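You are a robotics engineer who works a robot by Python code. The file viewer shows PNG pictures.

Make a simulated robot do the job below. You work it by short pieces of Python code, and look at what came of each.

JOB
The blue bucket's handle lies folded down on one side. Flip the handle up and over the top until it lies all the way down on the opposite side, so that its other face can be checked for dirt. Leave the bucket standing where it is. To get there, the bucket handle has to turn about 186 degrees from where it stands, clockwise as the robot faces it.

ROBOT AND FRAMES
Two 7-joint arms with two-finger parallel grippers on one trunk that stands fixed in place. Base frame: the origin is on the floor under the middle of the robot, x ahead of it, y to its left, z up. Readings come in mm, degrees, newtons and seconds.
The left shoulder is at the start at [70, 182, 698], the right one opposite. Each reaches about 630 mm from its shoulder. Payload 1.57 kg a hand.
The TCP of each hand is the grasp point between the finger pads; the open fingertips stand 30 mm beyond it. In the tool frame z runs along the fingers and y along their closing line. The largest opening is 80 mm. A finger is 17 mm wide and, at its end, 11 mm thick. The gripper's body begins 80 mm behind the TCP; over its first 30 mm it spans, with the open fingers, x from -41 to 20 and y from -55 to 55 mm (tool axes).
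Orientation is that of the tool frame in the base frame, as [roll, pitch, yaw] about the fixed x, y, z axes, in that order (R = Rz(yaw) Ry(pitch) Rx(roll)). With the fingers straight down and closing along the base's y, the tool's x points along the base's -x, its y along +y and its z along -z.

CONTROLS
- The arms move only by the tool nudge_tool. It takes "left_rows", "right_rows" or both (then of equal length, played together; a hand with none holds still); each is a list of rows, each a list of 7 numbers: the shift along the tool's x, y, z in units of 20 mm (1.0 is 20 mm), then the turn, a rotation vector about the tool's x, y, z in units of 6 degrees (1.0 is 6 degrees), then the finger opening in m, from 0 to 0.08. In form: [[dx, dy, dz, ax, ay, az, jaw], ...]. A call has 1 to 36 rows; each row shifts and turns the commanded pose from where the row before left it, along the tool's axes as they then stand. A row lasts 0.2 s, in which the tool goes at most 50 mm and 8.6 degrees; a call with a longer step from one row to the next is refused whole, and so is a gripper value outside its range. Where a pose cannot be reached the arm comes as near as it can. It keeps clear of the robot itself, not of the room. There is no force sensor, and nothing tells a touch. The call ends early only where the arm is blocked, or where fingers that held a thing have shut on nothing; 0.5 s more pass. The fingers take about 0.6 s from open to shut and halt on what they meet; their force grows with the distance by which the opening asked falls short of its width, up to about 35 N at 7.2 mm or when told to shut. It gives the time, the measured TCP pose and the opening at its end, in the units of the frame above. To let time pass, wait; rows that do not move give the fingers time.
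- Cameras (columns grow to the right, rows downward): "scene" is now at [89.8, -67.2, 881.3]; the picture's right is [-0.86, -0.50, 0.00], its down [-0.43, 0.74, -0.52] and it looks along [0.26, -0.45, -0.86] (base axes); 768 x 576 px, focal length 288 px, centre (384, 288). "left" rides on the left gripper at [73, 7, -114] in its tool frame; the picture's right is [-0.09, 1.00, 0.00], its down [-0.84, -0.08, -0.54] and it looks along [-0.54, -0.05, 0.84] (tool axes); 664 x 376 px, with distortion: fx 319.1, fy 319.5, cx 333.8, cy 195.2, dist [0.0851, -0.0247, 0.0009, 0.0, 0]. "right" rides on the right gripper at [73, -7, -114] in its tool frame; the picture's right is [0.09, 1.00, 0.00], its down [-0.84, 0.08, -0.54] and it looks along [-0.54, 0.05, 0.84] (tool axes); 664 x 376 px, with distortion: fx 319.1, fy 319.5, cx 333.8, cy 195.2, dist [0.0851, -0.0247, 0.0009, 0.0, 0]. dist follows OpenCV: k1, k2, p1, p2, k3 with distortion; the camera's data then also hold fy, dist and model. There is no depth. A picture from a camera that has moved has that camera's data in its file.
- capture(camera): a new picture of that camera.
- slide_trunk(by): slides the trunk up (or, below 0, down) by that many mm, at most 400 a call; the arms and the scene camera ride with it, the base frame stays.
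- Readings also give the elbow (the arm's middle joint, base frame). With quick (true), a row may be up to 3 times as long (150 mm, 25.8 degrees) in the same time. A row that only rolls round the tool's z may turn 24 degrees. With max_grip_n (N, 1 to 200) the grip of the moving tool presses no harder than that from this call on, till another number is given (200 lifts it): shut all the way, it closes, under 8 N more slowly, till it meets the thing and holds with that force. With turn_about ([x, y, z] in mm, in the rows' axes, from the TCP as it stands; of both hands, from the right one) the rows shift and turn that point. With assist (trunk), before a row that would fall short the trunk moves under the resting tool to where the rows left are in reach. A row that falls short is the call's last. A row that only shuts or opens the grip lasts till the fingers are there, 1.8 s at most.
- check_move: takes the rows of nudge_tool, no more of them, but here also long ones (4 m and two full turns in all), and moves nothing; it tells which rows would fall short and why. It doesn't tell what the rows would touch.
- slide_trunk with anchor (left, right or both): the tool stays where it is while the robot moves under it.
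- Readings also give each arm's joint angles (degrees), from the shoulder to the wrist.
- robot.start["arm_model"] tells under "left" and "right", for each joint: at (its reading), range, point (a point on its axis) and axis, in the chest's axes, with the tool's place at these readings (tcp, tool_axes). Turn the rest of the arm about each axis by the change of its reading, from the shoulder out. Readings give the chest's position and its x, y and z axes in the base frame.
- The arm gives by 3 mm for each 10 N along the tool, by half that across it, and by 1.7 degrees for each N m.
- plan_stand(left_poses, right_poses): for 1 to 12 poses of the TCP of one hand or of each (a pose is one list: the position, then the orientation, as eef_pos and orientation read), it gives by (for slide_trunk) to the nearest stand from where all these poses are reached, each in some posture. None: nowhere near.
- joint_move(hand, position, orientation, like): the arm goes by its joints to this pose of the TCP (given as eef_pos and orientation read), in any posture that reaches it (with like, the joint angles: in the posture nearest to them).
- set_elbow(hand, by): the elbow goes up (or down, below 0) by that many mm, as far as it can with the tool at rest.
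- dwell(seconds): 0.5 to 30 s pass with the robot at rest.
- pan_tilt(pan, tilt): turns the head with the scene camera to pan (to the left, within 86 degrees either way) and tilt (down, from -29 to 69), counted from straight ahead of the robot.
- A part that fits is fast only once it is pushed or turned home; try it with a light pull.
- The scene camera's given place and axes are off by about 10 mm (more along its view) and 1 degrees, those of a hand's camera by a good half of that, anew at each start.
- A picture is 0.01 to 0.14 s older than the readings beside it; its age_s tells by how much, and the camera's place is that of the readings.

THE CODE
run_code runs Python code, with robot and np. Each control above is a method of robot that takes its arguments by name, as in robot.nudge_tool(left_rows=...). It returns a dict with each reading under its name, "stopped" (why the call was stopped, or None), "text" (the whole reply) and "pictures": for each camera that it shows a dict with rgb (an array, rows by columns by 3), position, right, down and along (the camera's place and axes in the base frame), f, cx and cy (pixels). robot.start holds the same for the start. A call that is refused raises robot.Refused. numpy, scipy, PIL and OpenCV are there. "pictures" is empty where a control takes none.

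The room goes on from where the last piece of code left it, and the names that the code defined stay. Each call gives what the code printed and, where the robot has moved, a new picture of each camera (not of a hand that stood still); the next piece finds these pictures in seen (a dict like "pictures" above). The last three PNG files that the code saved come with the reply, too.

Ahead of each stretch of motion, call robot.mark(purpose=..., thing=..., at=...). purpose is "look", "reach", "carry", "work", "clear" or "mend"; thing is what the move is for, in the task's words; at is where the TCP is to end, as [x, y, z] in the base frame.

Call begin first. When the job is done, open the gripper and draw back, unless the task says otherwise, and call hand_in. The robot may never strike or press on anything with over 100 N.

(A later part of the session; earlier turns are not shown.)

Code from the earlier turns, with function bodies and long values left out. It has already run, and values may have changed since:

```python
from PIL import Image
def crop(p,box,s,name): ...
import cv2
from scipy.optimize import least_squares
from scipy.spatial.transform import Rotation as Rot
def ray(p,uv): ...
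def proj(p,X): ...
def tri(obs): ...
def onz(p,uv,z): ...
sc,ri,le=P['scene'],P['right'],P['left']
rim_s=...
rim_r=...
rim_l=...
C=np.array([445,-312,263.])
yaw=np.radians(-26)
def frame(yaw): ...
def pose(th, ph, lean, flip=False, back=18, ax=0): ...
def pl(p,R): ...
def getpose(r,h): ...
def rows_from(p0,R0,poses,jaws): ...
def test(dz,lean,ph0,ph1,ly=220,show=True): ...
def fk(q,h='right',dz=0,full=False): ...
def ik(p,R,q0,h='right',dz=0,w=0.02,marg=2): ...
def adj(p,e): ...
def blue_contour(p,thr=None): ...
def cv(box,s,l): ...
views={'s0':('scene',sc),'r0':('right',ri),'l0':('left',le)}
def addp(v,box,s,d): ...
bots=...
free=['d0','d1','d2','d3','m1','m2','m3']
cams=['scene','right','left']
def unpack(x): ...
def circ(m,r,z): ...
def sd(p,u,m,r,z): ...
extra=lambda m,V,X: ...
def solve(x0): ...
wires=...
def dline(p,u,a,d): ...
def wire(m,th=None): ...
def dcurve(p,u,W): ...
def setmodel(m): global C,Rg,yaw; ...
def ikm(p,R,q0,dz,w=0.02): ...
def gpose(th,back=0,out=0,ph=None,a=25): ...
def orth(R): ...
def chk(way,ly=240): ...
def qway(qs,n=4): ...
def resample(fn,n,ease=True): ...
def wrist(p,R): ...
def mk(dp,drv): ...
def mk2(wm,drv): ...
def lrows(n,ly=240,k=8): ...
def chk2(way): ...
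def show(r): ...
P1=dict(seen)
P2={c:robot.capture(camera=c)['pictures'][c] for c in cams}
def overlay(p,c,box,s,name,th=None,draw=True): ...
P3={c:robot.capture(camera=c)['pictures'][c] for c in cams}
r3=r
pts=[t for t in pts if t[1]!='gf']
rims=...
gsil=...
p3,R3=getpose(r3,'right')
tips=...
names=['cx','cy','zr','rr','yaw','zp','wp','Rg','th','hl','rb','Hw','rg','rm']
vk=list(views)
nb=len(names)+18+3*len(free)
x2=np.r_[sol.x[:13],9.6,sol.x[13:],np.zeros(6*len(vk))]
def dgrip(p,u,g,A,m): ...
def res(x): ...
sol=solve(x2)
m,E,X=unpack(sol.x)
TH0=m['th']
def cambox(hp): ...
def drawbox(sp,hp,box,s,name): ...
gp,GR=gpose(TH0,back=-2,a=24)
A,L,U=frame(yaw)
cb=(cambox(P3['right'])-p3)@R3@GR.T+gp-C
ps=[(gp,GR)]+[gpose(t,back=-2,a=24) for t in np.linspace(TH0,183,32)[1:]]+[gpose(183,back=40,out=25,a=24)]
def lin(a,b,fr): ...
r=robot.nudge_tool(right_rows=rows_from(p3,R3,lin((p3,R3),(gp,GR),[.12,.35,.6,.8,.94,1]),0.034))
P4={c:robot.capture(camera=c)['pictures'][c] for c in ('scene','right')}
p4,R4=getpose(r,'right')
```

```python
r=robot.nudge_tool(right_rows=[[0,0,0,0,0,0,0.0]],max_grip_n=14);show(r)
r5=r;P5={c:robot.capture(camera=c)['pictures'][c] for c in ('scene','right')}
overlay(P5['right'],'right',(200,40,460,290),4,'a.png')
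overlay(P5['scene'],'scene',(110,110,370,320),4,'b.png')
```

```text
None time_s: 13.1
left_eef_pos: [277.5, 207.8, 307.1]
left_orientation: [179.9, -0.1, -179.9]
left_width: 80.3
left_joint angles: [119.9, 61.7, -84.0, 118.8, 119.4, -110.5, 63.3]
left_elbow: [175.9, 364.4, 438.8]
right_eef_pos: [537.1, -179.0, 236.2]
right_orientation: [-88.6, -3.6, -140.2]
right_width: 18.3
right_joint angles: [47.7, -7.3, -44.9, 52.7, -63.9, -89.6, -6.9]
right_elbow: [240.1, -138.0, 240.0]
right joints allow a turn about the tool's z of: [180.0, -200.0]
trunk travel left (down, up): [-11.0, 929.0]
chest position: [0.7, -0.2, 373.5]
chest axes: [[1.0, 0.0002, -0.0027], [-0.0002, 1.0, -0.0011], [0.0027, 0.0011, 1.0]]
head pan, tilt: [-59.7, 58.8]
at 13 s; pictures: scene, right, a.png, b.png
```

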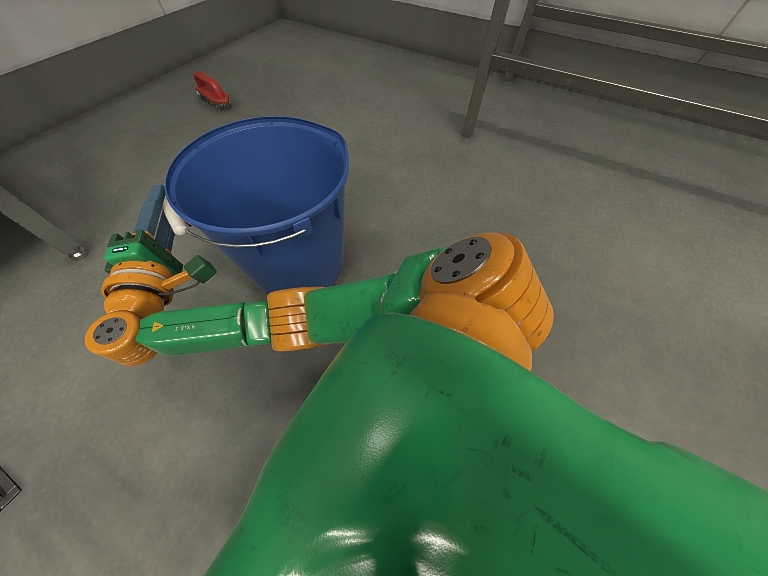

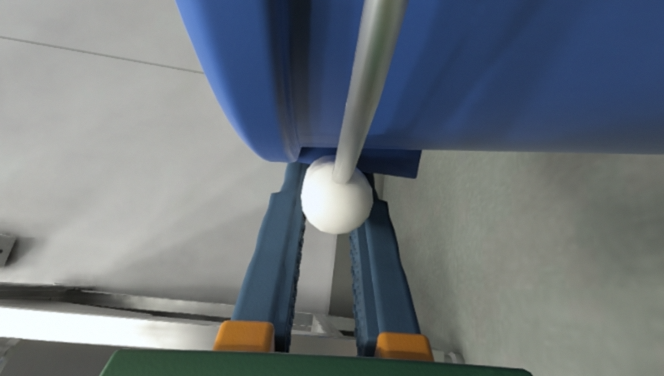

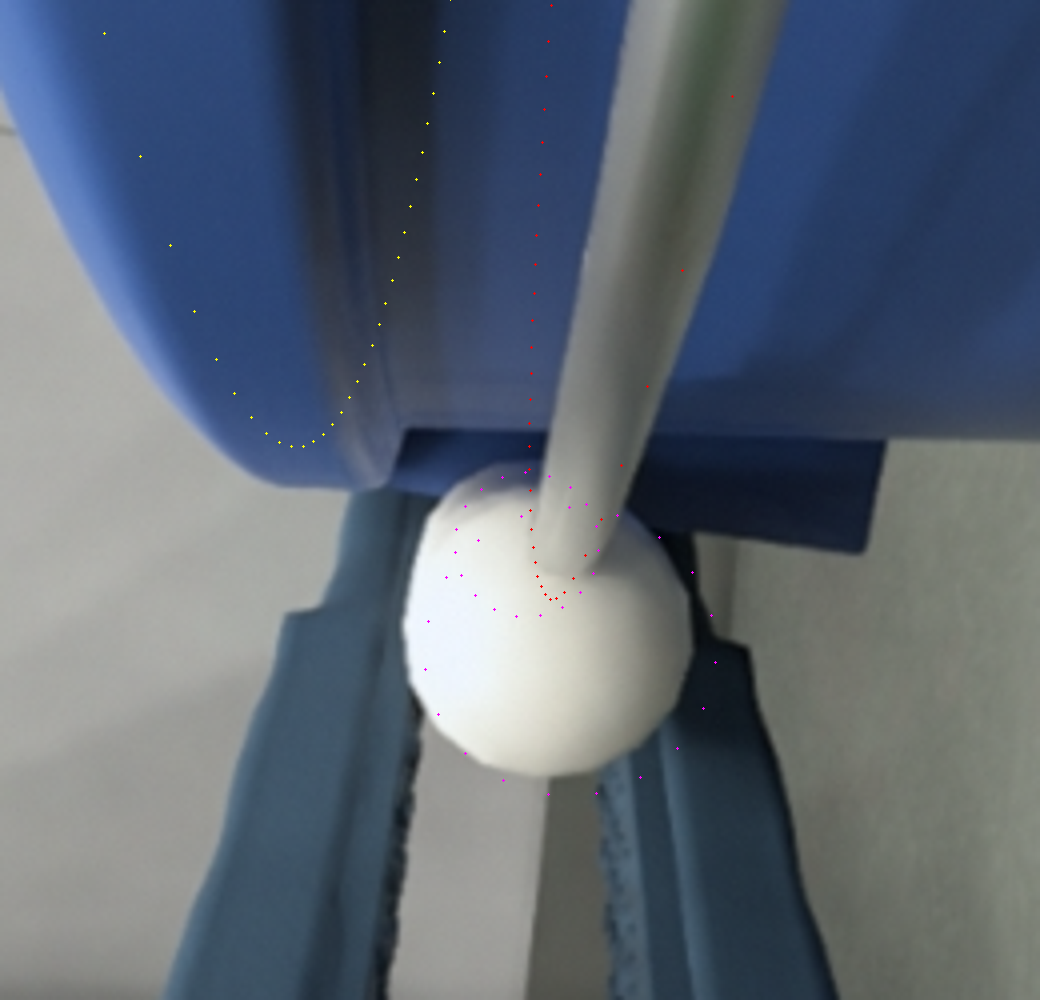

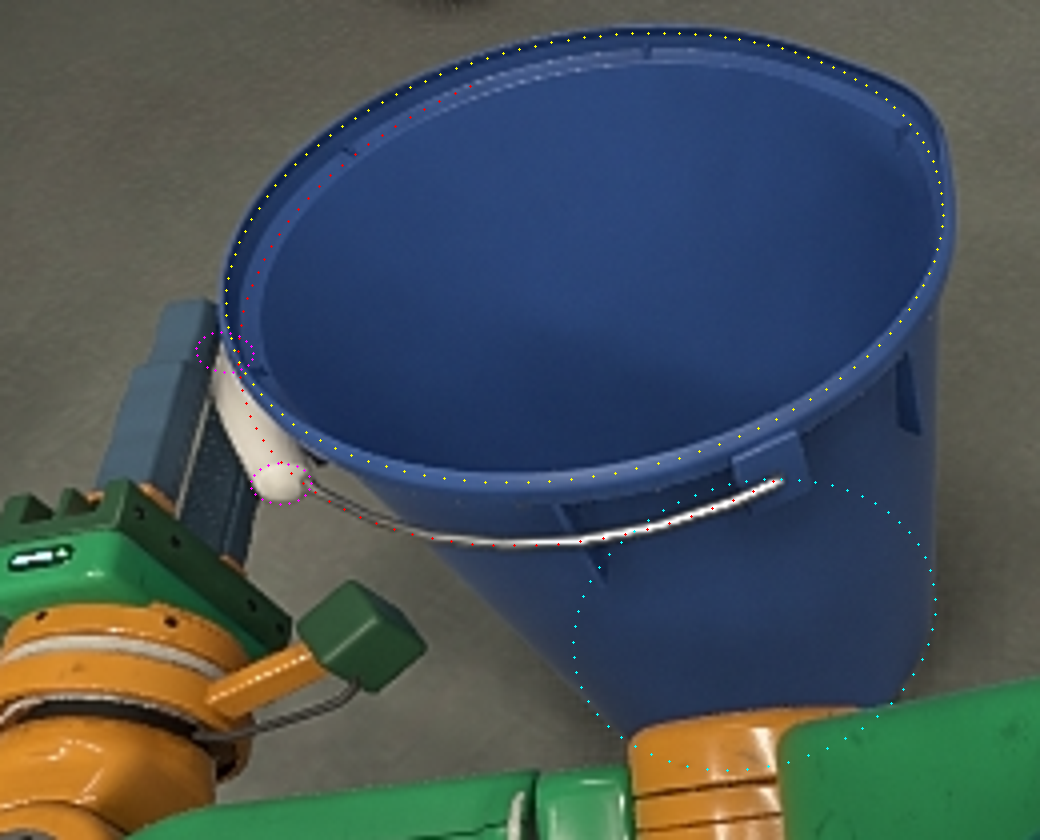

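```python
G=lambda t,**k:gpose(t,**{'back':-2,'a':24,**k})
def steps(a,b,mx=6):
    n=int(np.ceil(abs(b-a)/mx))+2;w=np.ones(n);w[0]=w[-1]=1/3;w[1]=w[-2]=2/3
    return a+(b-a)*np.cumsum(w)/w.sum()
def turn(a,b,mx=6):
    robot.mark(purpose='work',thing="the blue bucket's handle",at=[float(v) for v in G(b)[0]])
    r=robot.nudge_tool(right_rows=rows_from(*G(a),[G(t) for t in steps(a,b,mx)],0.0));show(r)
    p,R=getpose(r,'right');print('err tool',R.T@(G(b)[0]-p),Rot.from_matrix(R.T@G(b)[1]).as_rotvec(degrees=True))
    PP={c:robot.capture(camera=c)['pictures'][c] for c in ('scene','right')}
    overlay(PP['right'],'right',(200,40,460,290),4,'a.png',th=b)
    overlay(PP['scene'],'scene',(110,40,440,320),3,'b.png',th=b)
    return r,PP
r6,P6=turn(TH0,50)
```

```text
None time_s: 15.7
left_eef_pos: [277.5, 207.8, 307.1]
left_orientation: [179.9, -0.1, -179.9]
left_width: 80.3
left_joint angles: [119.9, 61.7, -84.0, 118.8, 119.4, -110.5, 63.3]
left_elbow: [175.9, 364.4, 438.8]
right_eef_pos: [514.8, -227.4, 367.0]
right_orientation: [-117.0, 43.9, -151.4]
right_width: 17.9
right_joint angles: [56.5, -5.8, -16.5, 96.1, -45.9, -99.3, -13.6]
right_elbow: [261.4, -152.6, 272.4]
right joints allow a turn about the tool's z of: [90.0, -240.0]
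trunk travel left (down, up): [-11.0, 929.0]
chest position: [0.6, -0.2, 373.5]
chest axes: [[1.0, 0.0001, -0.0024], [-0.0001, 1.0, -0.001], [0.0024, 0.001, 1.0]]
head pan, tilt: [-59.7, 58.8]
err tool [ 1.62649934 -0.7257687   1.14154239] [ 0.20700875 -0.08736743  0.03335499]
at 16 s; pictures: scene, right, a.png, b.png
```

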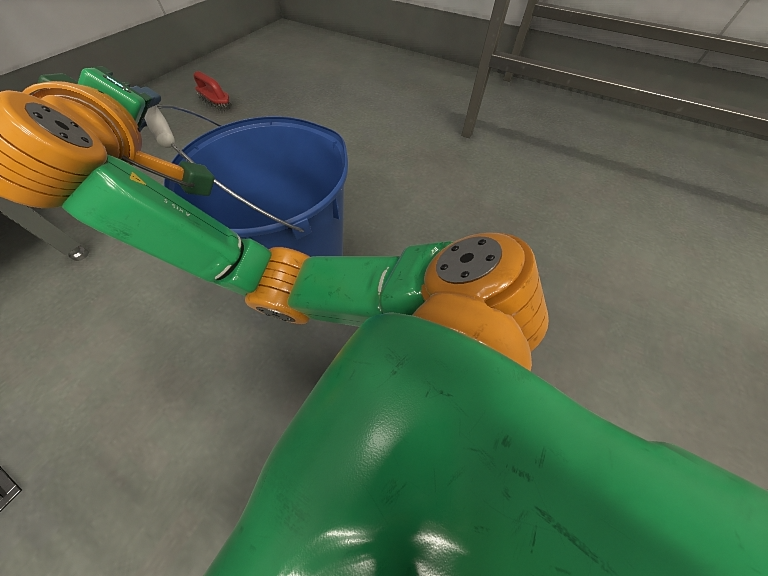

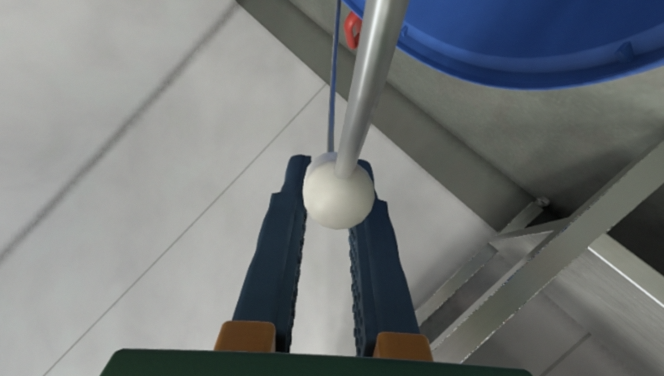

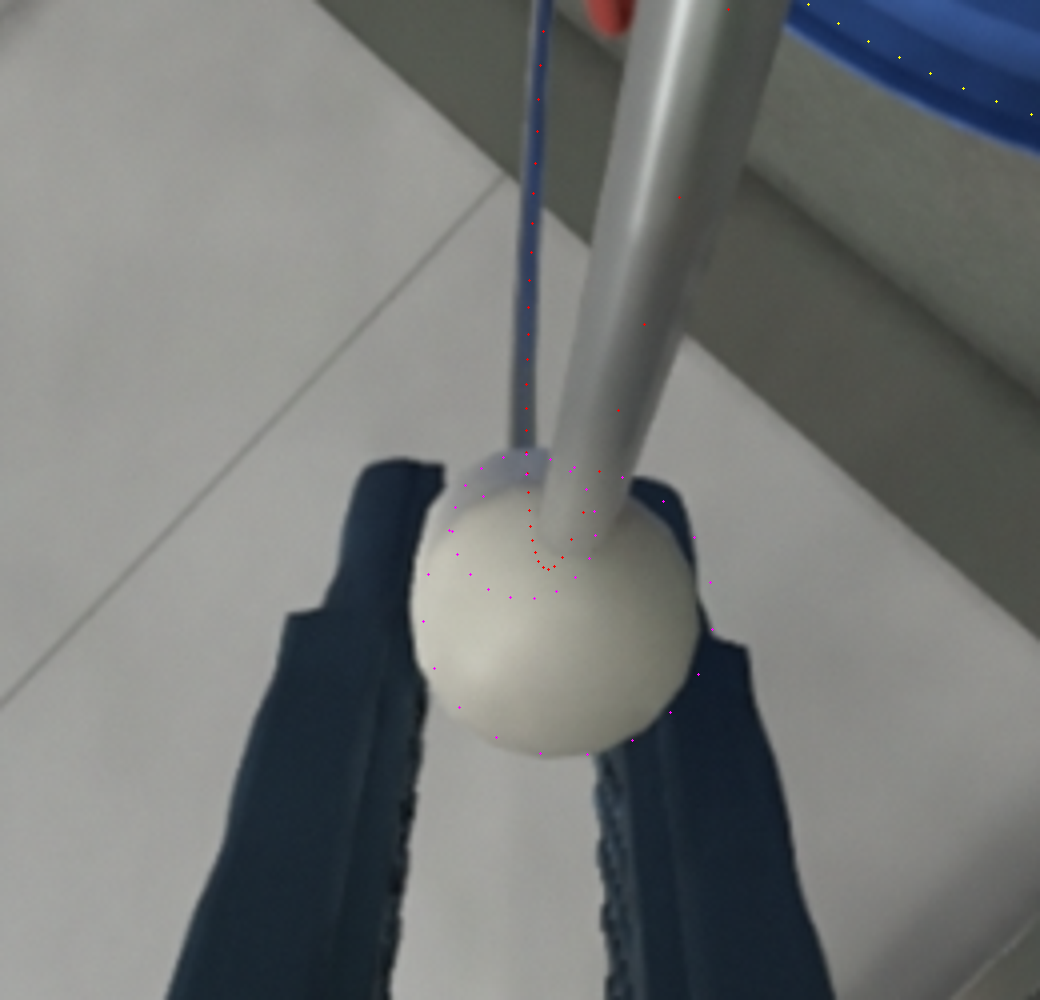

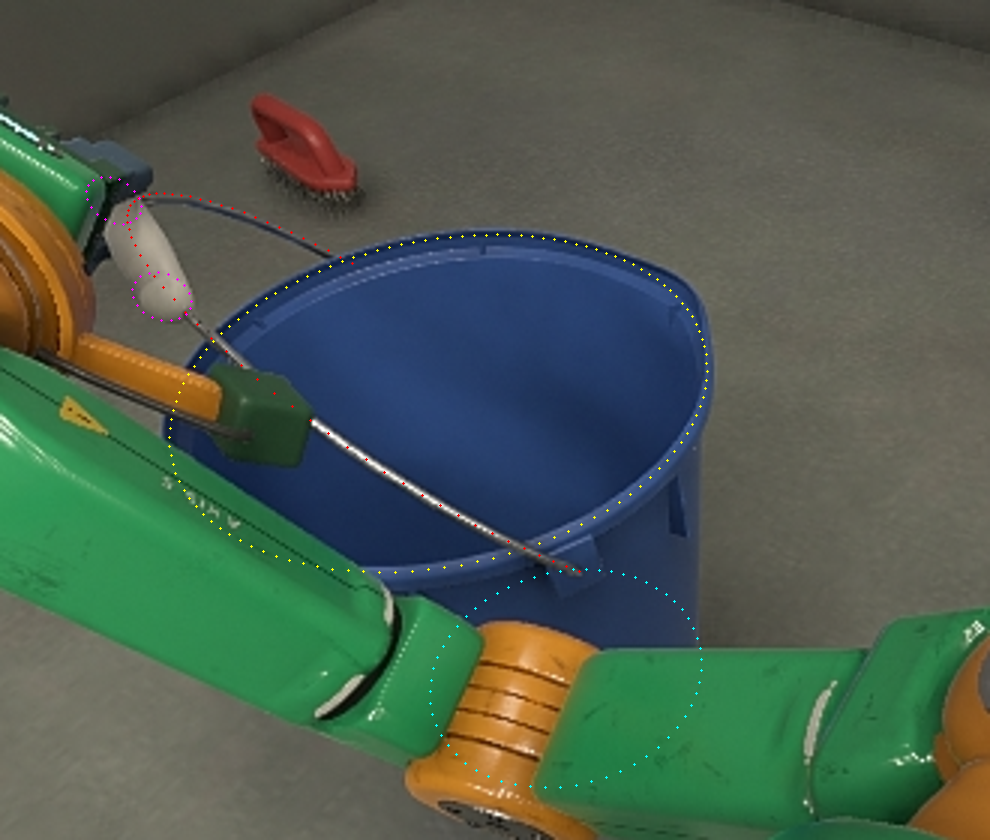

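```python
ts=steps(50,158,6);outs=np.interp(ts,[50,75,158],[0,-1.5,-1.5])
ps=[G(t,out=o) for t,o in zip(ts,outs)]
rows=rows_from(*G(50),ps,0.0)
t=robot.check_move(right_rows=rows_from(*G(50),ps+[G(a,out=-1.5) for a in (165,172,178,184)]+[G(184,out=25,back=40)],0.0))['text'];print(t)
def look(r,b,tgt):
    p,R=getpose(r,'right');print('err tool',R.T@(tgt[0]-p),Rot.from_matrix(R.T@tgt[1]).as_rotvec(degrees=True))
    PP={c:robot.capture(camera=c)['pictures'][c] for c in cams}
    overlay(PP['right'],'right',(130,0,460,290),3,'a.png',th=b)
    overlay(PP['scene'],'scene',(140,40,470,320),3,'b.png',th=b)
    return PP
if 'every row' in t:
    robot.mark(purpose='work',thing="the blue bucket's handle",at=[float(v) for v in ps[-1][0]])
    r7=robot.nudge_tool(right_rows=rows);show(r7);cur=ps[-1];P7=look(r7,158,cur)
```

```text
every row is in reach
None time_s: 20.1
left_eef_pos: [277.5, 207.2, 307.5]
left_orientation: [179.9, -0.1, -179.9]
left_width: 80.3
left_joint angles: [119.9, 61.7, -84.0, 118.7, 119.4, -110.5, 63.3]
left_elbow: [175.9, 364.4, 438.8]
right_eef_pos: [410.4, -448.9, 304.1]
right_orientation: [99.5, 19.4, 91.1]
right_width: 18.0
right_joint angles: [70.4, 12.9, 87.4, 104.2, 12.4, -114.0, -11.4]
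right_elbow: [265.0, -251.6, 305.4]
right joints allow a turn about the tool's z of: [0.0, -210.0]
trunk travel left (down, up): [-11.0, 929.0]
chest position: [0.9, -0.1, 373.0]
chest axes: [[1.0, 0.0, -0.0019], [0.0, 1.0, 0.0006], [0.0019, -0.0006, 1.0]]
head pan, tilt: [-59.7, 58.8]
err tool [ 0.98373891  1.03490093 -0.41808873] [ 0.10735906  0.15332317 -0.47921384]
at 20 s; pictures: scene, right, a.png, b.png
```

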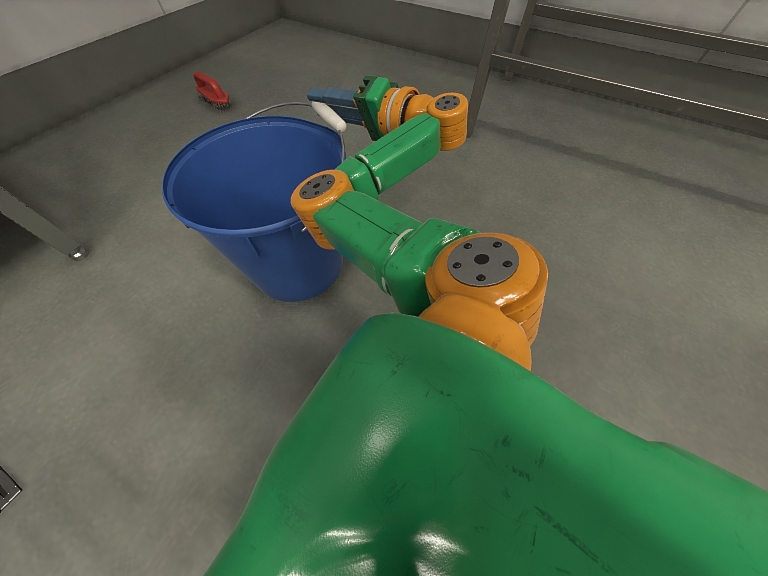

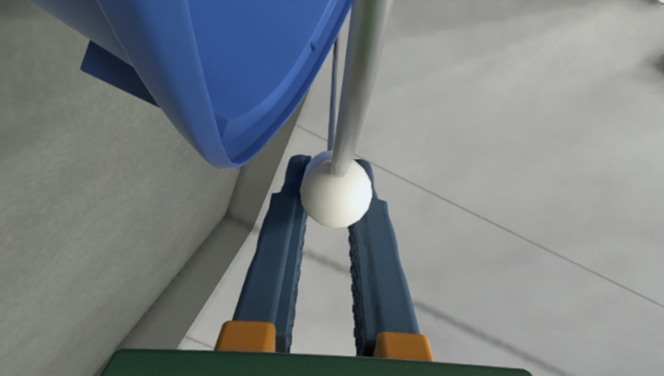

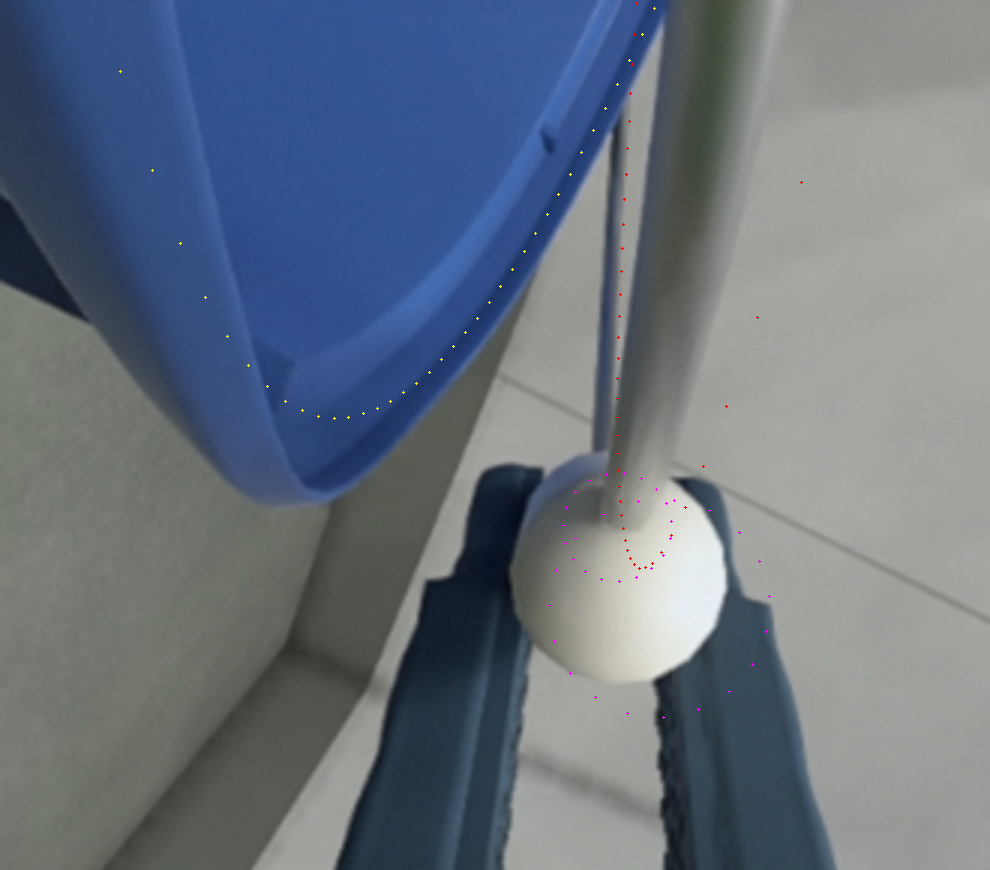

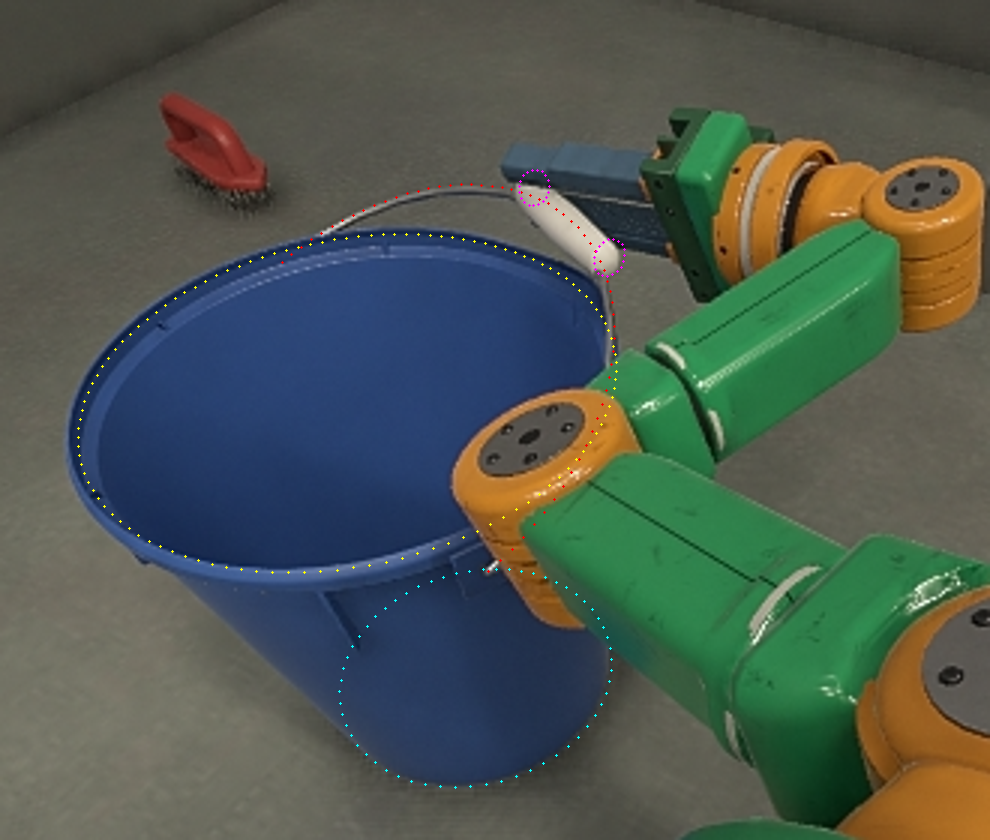

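```python
def fitnow(PP,obs,th0):
    m0,E,_=unpack(sol.x);V={c:adj(PP[c],E[c]) for c in PP}
    def mm(x):
        m=dict(m0);m['cx']+=x[0];m['cy']+=x[1];m['yaw']+=x[2];m['th']=x[3];m['zp']+=x[4];return m
    def f(x):
        m=mm(x);A,L,U=frame(np.radians(m['yaw']));c=np.array([m['cx'],m['cy'],m['zp']]);t=np.radians(m['th'])
        g=c+m['Rg']*(np.cos(t)*L+np.sin(t)*U);W=wire(m);r=[x[4]/1.5]
        for cam,kind,us in obs:
            p=V[cam]
            for u in us:
                if kind=='rim':d,t=sd(p,u,m,m['rr'],m['zr']);d=abs(d)-3.5
                elif kind=='bot':d,t=sd(p,u,m,m['rb'],3)
                elif kind=='wn':d,t=dcurve(p,u,W[:750])
                elif kind=='wf':d,t=dcurve(p,u,W[750:])
                elif kind=='grip':d,t=dgrip(p,u,g,A,m)
                else:
                    r+=list((proj(p,{'gn':g-A*m['hl'],'piv':c-A*m['wp']}[kind])[0]-u)/(1 if cam=='scene' else 2));continue
                r.append(d/np.hypot(.5,t/p['f']*.7))
        return r
    s=least_squares(f,[0,0,0,th0,0.],loss='soft_l1');print('dx,dy,dyaw,th,dzp',s.x.round(1),'res',np.std(s.fun).round(2));return mm(s.x)
b1,b2=(130,0),(140,40)
m7=fitnow(P7,[('right','gn',cv(b1,3,[(618,577)])),('right','wn',cv(b1,3,[(728,10),(690,230),(645,470)])),('right','wf',cv(b1,3,[(617,150),(609,300),(602,440)])),
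('right','rim',cv(b1,3,[(660,22),(600,152),(540,258)])),
('scene','rim',cv(b2,3,[(67,440),(90,370),(160,300),(270,248),(400,229),(480,237)])),('scene','piv',cv(b2,3,[(488,573)])),('scene','bot',cv(b2,3,[(400,775),(460,787),(520,776),(570,745)])),
('scene','wf',cv(b2,3,[(335,226),(390,200),(460,189)])),('scene','gn',cv(b2,3,[(605,260)]))],158)
```

```text
dx,dy,dyaw,th,dzp [  1.5   0.9   0.6 158.7  -2.2] res 0.72
at 20 s; pictures: none, as the robot has not moved
```

```python
p7,R7=getpose(r7,'right');A,L,U=frame(np.radians(m7['yaw']));c7=np.array([m7['cx'],m7['cy'],m7['zp']])
def about(pose_,d):
    Q=Rot.from_rotvec(A*np.radians(d)).as_matrix();return c7+Q@(pose_[0]-c7),Q@pose_[1]
v=adj(P7['right'],unpack(sol.x)[1]['right'])
for u in cv(b1,3,[(600,152),(540,258),(480,345),(420,420),(370,470),(330,497),(290,505)]):
    for z in (262,264):
        q=onz(v,u,z);p,R=about((p7,R7),14);print(z,round((q-c7)@A),round((q-c7)@L),np.hypot(*(q-c7)[:2]).round(1),'tool',(R.T@(q-p)).round(1),end=' | ')
    print()
t=np.radians(m7['th']);g=c7+m7['Rg']*(np.cos(t)*L+np.sin(t)*U);print('far end in tool',R7.T@(g+A*m7['hl']-p7))
```

```text
262 148 -57 158.2 tool [ 36.2   8.3 157.4] | 264 128 -62 142.4 tool [ 39.5   9.6 137.5] | 
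262 123 -91 153.3 tool [ 15.5   3.8 121.4] | 264 106 -94 141.1 tool [ 20.3   5.3 104.2] | 
262 90 -117 147.7 tool [ 5.6  0.1 80.4] | 264 75 -118 139.5 tool [11.1  2.  66.1] | 
262 59 -135 147.4 tool [ 2.2 -2.4 44.5] | 264 46 -135 142.1 tool [ 8.  -0.4 32.9] | 
262 34 -144 148.4 tool [ 4.  -3.7 18.6] | 264 23 -143 144.9 tool [ 9.6 -1.6  8.8] | 
262 15 -148 148.7 tool [ 8.6 -4.3  0. ] | 264 6 -146 146.4 tool [13.8 -2.1 -8.4] | 
262 -3 -148 147.8 tool [ 16.4  -4.4 -16.9] | 264 -12 -146 146.6 tool [ 21.1  -2.2 -24. ] | 
far end in tool [ 2.3670554  -2.16903698 24.81245978]
at 20 s; pictures: none, as the robot has not moved
```

```python
def turn2(base,d0,d1,mx):
    ps=[about(base,d) for d in steps(d0,d1,mx)]
    robot.mark(purpose='work',thing="the blue bucket's handle",at=[float(v) for v in ps[-1][0]])
    r=robot.nudge_tool(right_rows=rows_from(*about(base,d0),ps,0.0));show(r)
    return r,look(r,m7['th']+d1,ps[-1])
r8,P8=turn2((p7,R7),0,12.5,3)
```

```text
None time_s: 22.0
left_eef_pos: [277.6, 207.2, 307.4]
left_orientation: [179.8, -0.2, -179.9]
left_width: 80.3
left_joint angles: [119.9, 61.7, -84.0, 118.7, 119.4, -110.5, 63.3]
left_elbow: [175.9, 364.4, 438.8]
right_eef_pos: [407.3, -456.6, 270.7]
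right_orientation: [94.5, 8.3, 90.0]
right_width: 17.9
right_joint angles: [68.4, 15.6, 98.5, 96.7, 16.4, -113.2, -10.1]
right_elbow: [260.3, -261.0, 294.3]
right joints allow a turn about the tool's z of: [10.0, -200.0]
trunk travel left (down, up): [-11.0, 929.0]
chest position: [1.0, -0.2, 373.0]
chest axes: [[1.0, 0.0, -0.0022], [0.0, 1.0, 0.0008], [0.0022, -0.0008, 1.0]]
head pan, tilt: [-59.7, 58.8]
err tool [-0.85475461  0.40608237 -0.84905271] [-0.44688517 -0.18948002  0.23106211]
at 22 s; pictures: scene, right, a.png, b.png
```

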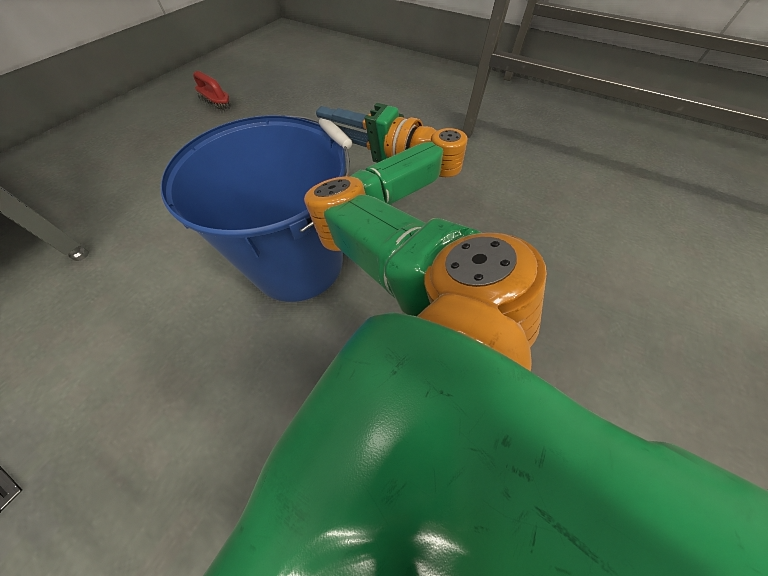

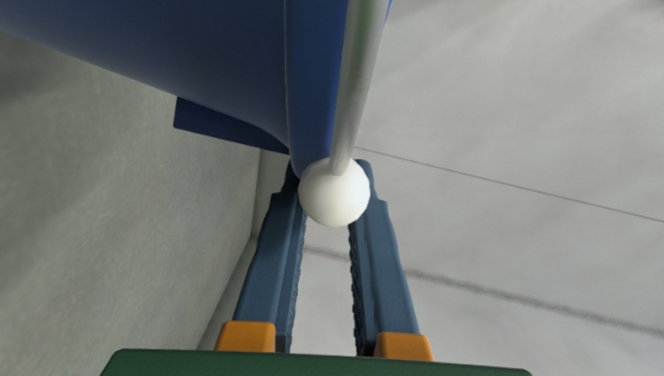

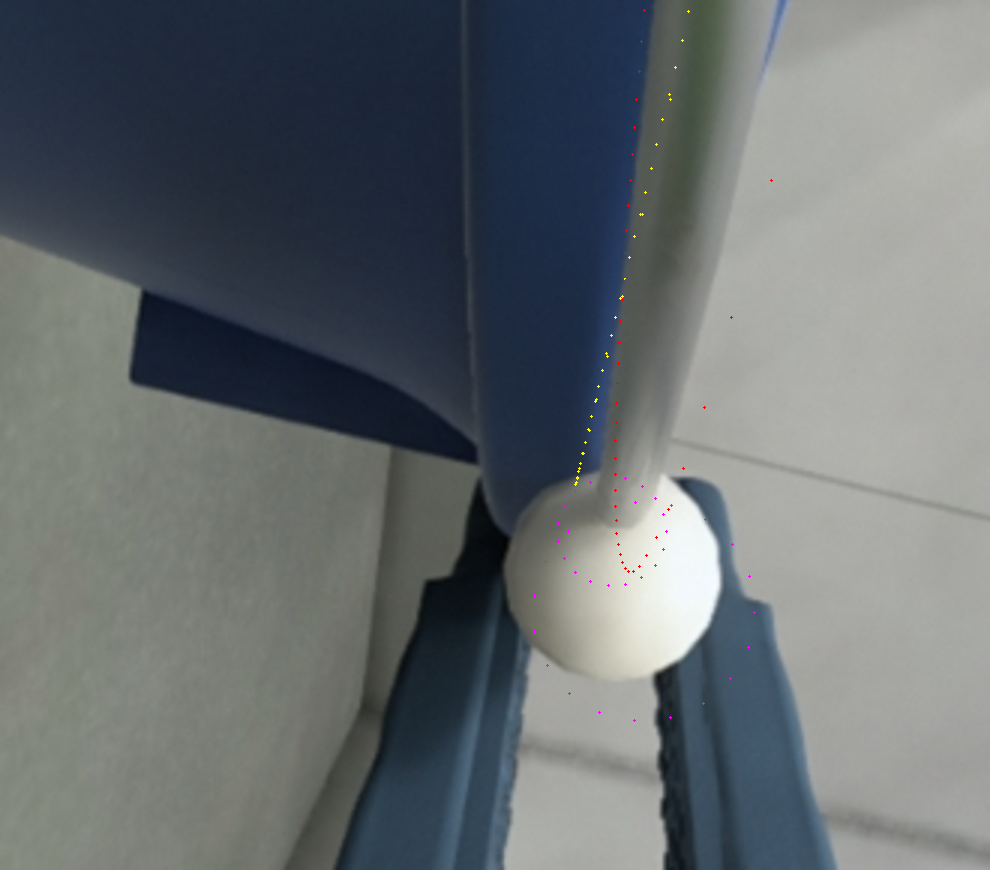

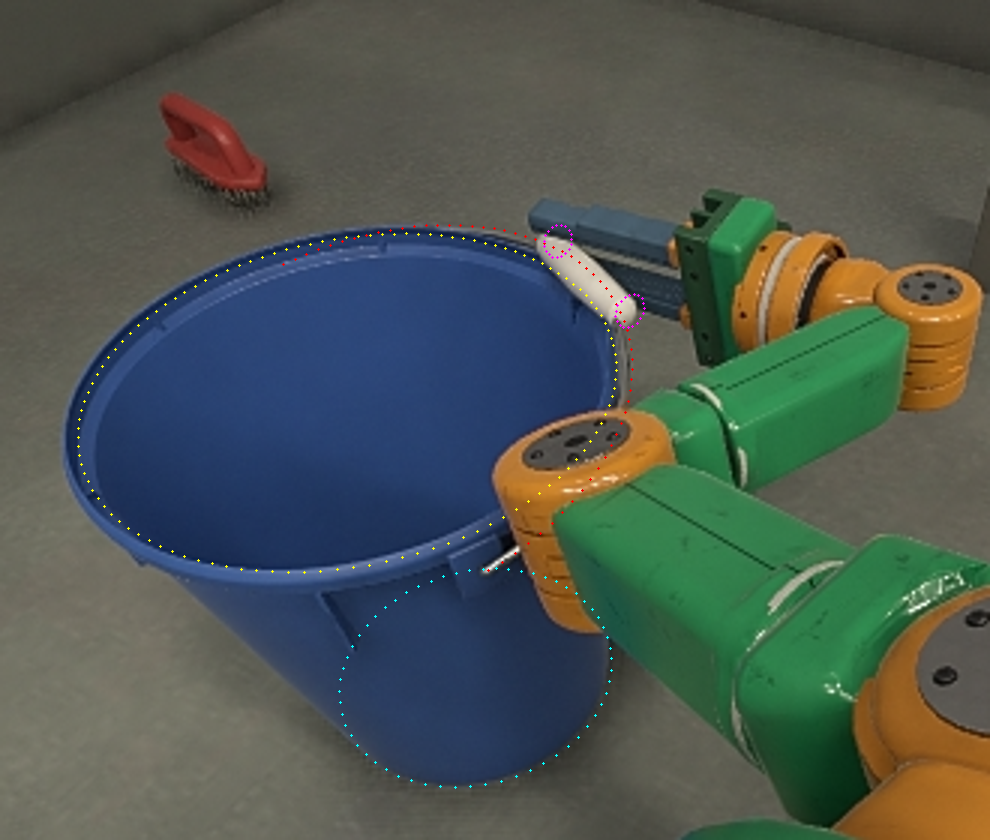

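```python
ds=steps(12.5,25.2,3)
ps=[(about((p7,R7),d)[0]-L*2.5*(d-12.5)/12.7,about((p7,R7),d)[1]) for d in ds]
robot.mark(purpose='work',thing="the blue bucket's handle",at=[float(v) for v in ps[-1][0]])
r9=robot.nudge_tool(right_rows=rows_from(*about((p7,R7),12.5),ps,0.0));show(r9)
P9=look(r9,183.5,ps[-1])
```

```text
None time_s: 24.0
left_eef_pos: [277.6, 207.2, 307.4]
left_orientation: [179.8, -0.1, -179.9]
left_width: 80.3
left_joint angles: [119.9, 61.7, -84.0, 118.7, 119.4, -110.5, 63.3]
left_elbow: [175.9, 364.4, 438.8]
right_eef_pos: [405.0, -461.9, 237.1]
right_orientation: [88.9, -2.9, 89.7]
right_width: 17.9
right_joint angles: [65.2, 18.2, 109.6, 87.5, 20.1, -111.6, -8.8]
right_elbow: [249.8, -270.8, 282.2]
right joints allow a turn about the tool's z of: [240.0, -190.0]
trunk travel left (down, up): [-11.0, 929.0]
chest position: [0.9, -0.2, 373.0]
chest axes: [[1.0, 0.0, -0.002], [0.0, 1.0, 0.0008], [0.002, -0.0008, 1.0]]
head pan, tilt: [-59.7, 58.8]
err tool [ 0.42531444 -0.42407624 -0.40608987] [-0.13926187 -0.13207978  0.58110786]
at 24 s; pictures: scene, right, a.png, b.png
```

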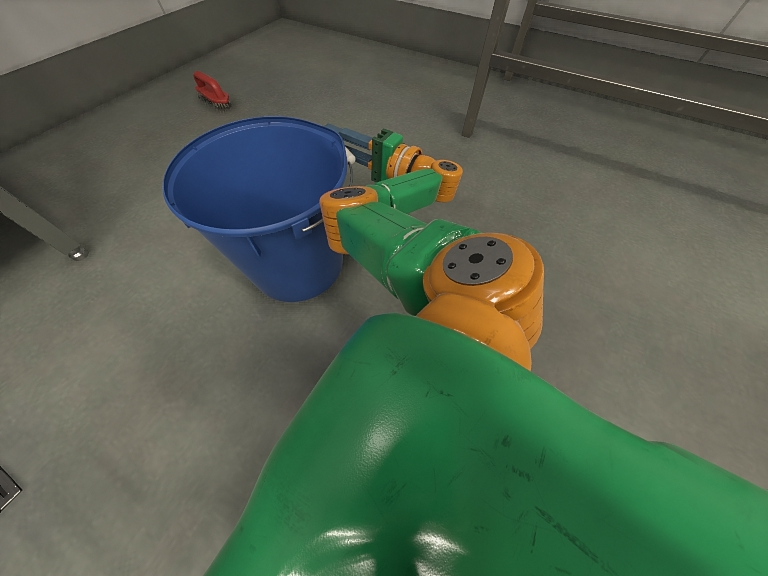

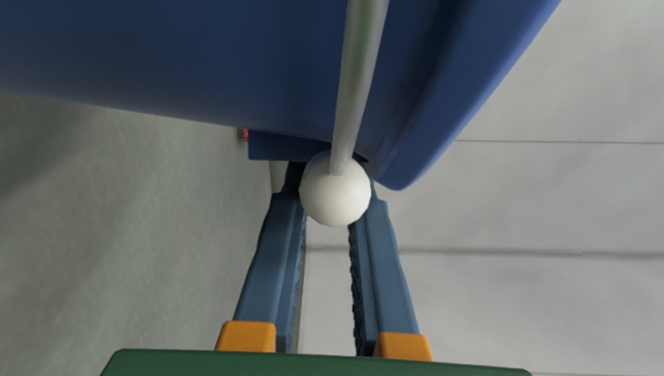

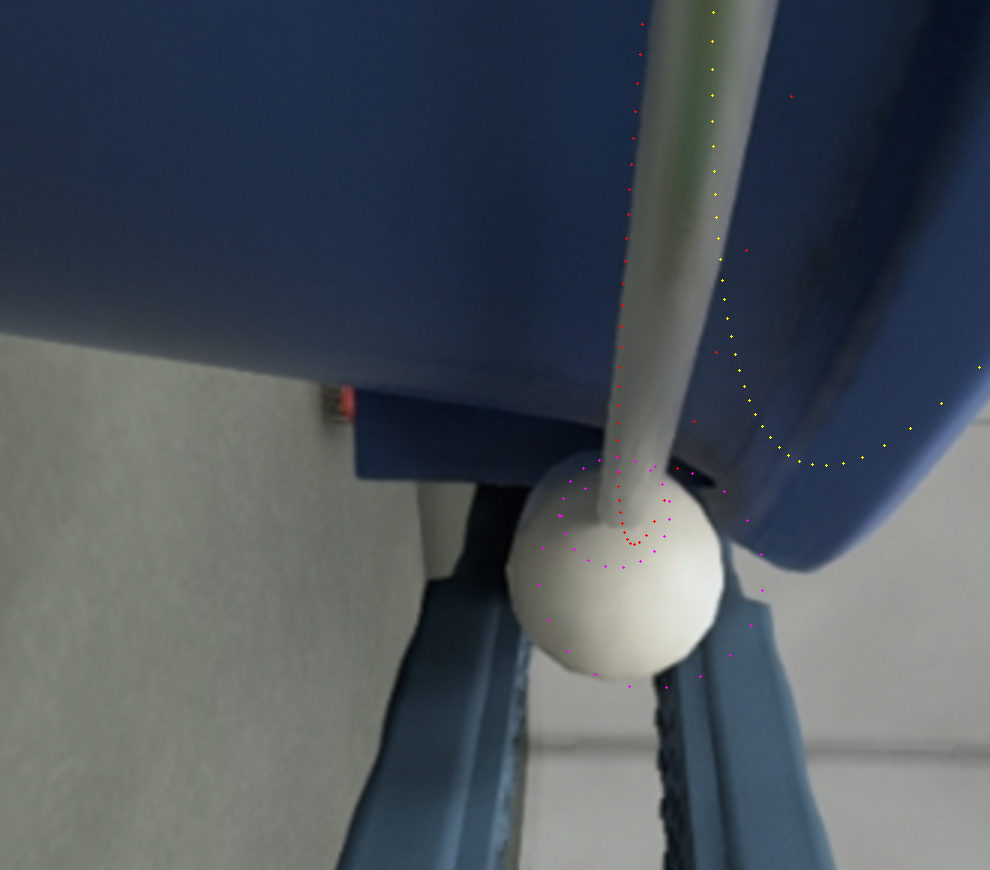

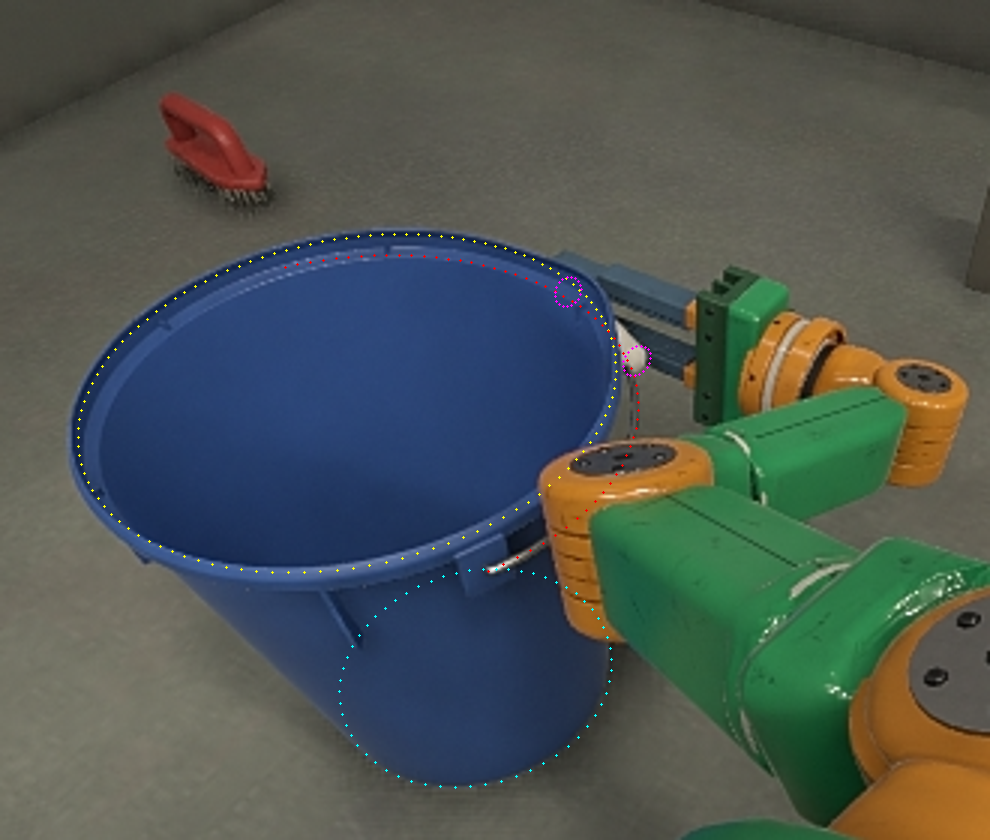

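```python
p9,R9=getpose(r9,'right')
end=(p9+R9@np.array([-55,0,-55.]),R9)
ps=[(p9,R9)]+lin((p9,R9),end,[.1,.3,.6,.87,1])
rows=rows_from(p9,R9,ps,[0.034,0.034,0.04,0.055,0.07,0.08]);rows[0]=[0,0,0,0,0,0,0.034]
t=robot.check_move(right_rows=rows)['text'];print(t,end[0])
if 'every row' in t:
    robot.mark(purpose='clear',thing="the blue bucket's handle",at=[float(v) for v in end[0]])
    r10=robot.nudge_tool(right_rows=rows);show(r10)
    P10={c:robot.capture(camera=c)['pictures'][c] for c in cams}
    overlay(P10['right'],'right',(200,0,460,200),4,'a.png',th=183)
    overlay(P10['scene'],'scene',(140,90,420,320),4,'b.png',th=183)
    overlay(P10['scene'],'scene',(280,110,400,250),8,'c.png',draw=False)
```

```text
every row is in reach [ 349.72356011 -516.48746845  233.26288114]
None time_s: 25.9
left_eef_pos: [276.6, 206.8, 307.0]
left_orientation: [179.8, -0.1, -179.9]
left_width: 80.3
left_joint angles: [119.8, 61.7, -84.0, 118.7, 119.4, -110.5, 63.3]
left_elbow: [175.9, 364.4, 438.8]
right_eef_pos: [347.0, -514.5, 232.9]
right_orientation: [89.0, -3.1, 89.9]
right_width: 79.5
right_joint angles: [56.3, 35.9, 113.5, 71.6, 21.5, -115.0, -7.4]
right_elbow: [199.6, -324.4, 274.4]
right joints allow a turn about the tool's z of: [0.0, -180.0]
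trunk travel left (down, up): [-11.0, 929.0]
chest position: [0.8, -0.3, 373.0]
chest axes: [[1.0, 0.0, -0.0017], [0.0, 1.0, 0.001], [0.0017, -0.001, 1.0]]
head pan, tilt: [-59.7, 58.8]
at 26 s; pictures: scene, right, a.png, b.png, c.png
```

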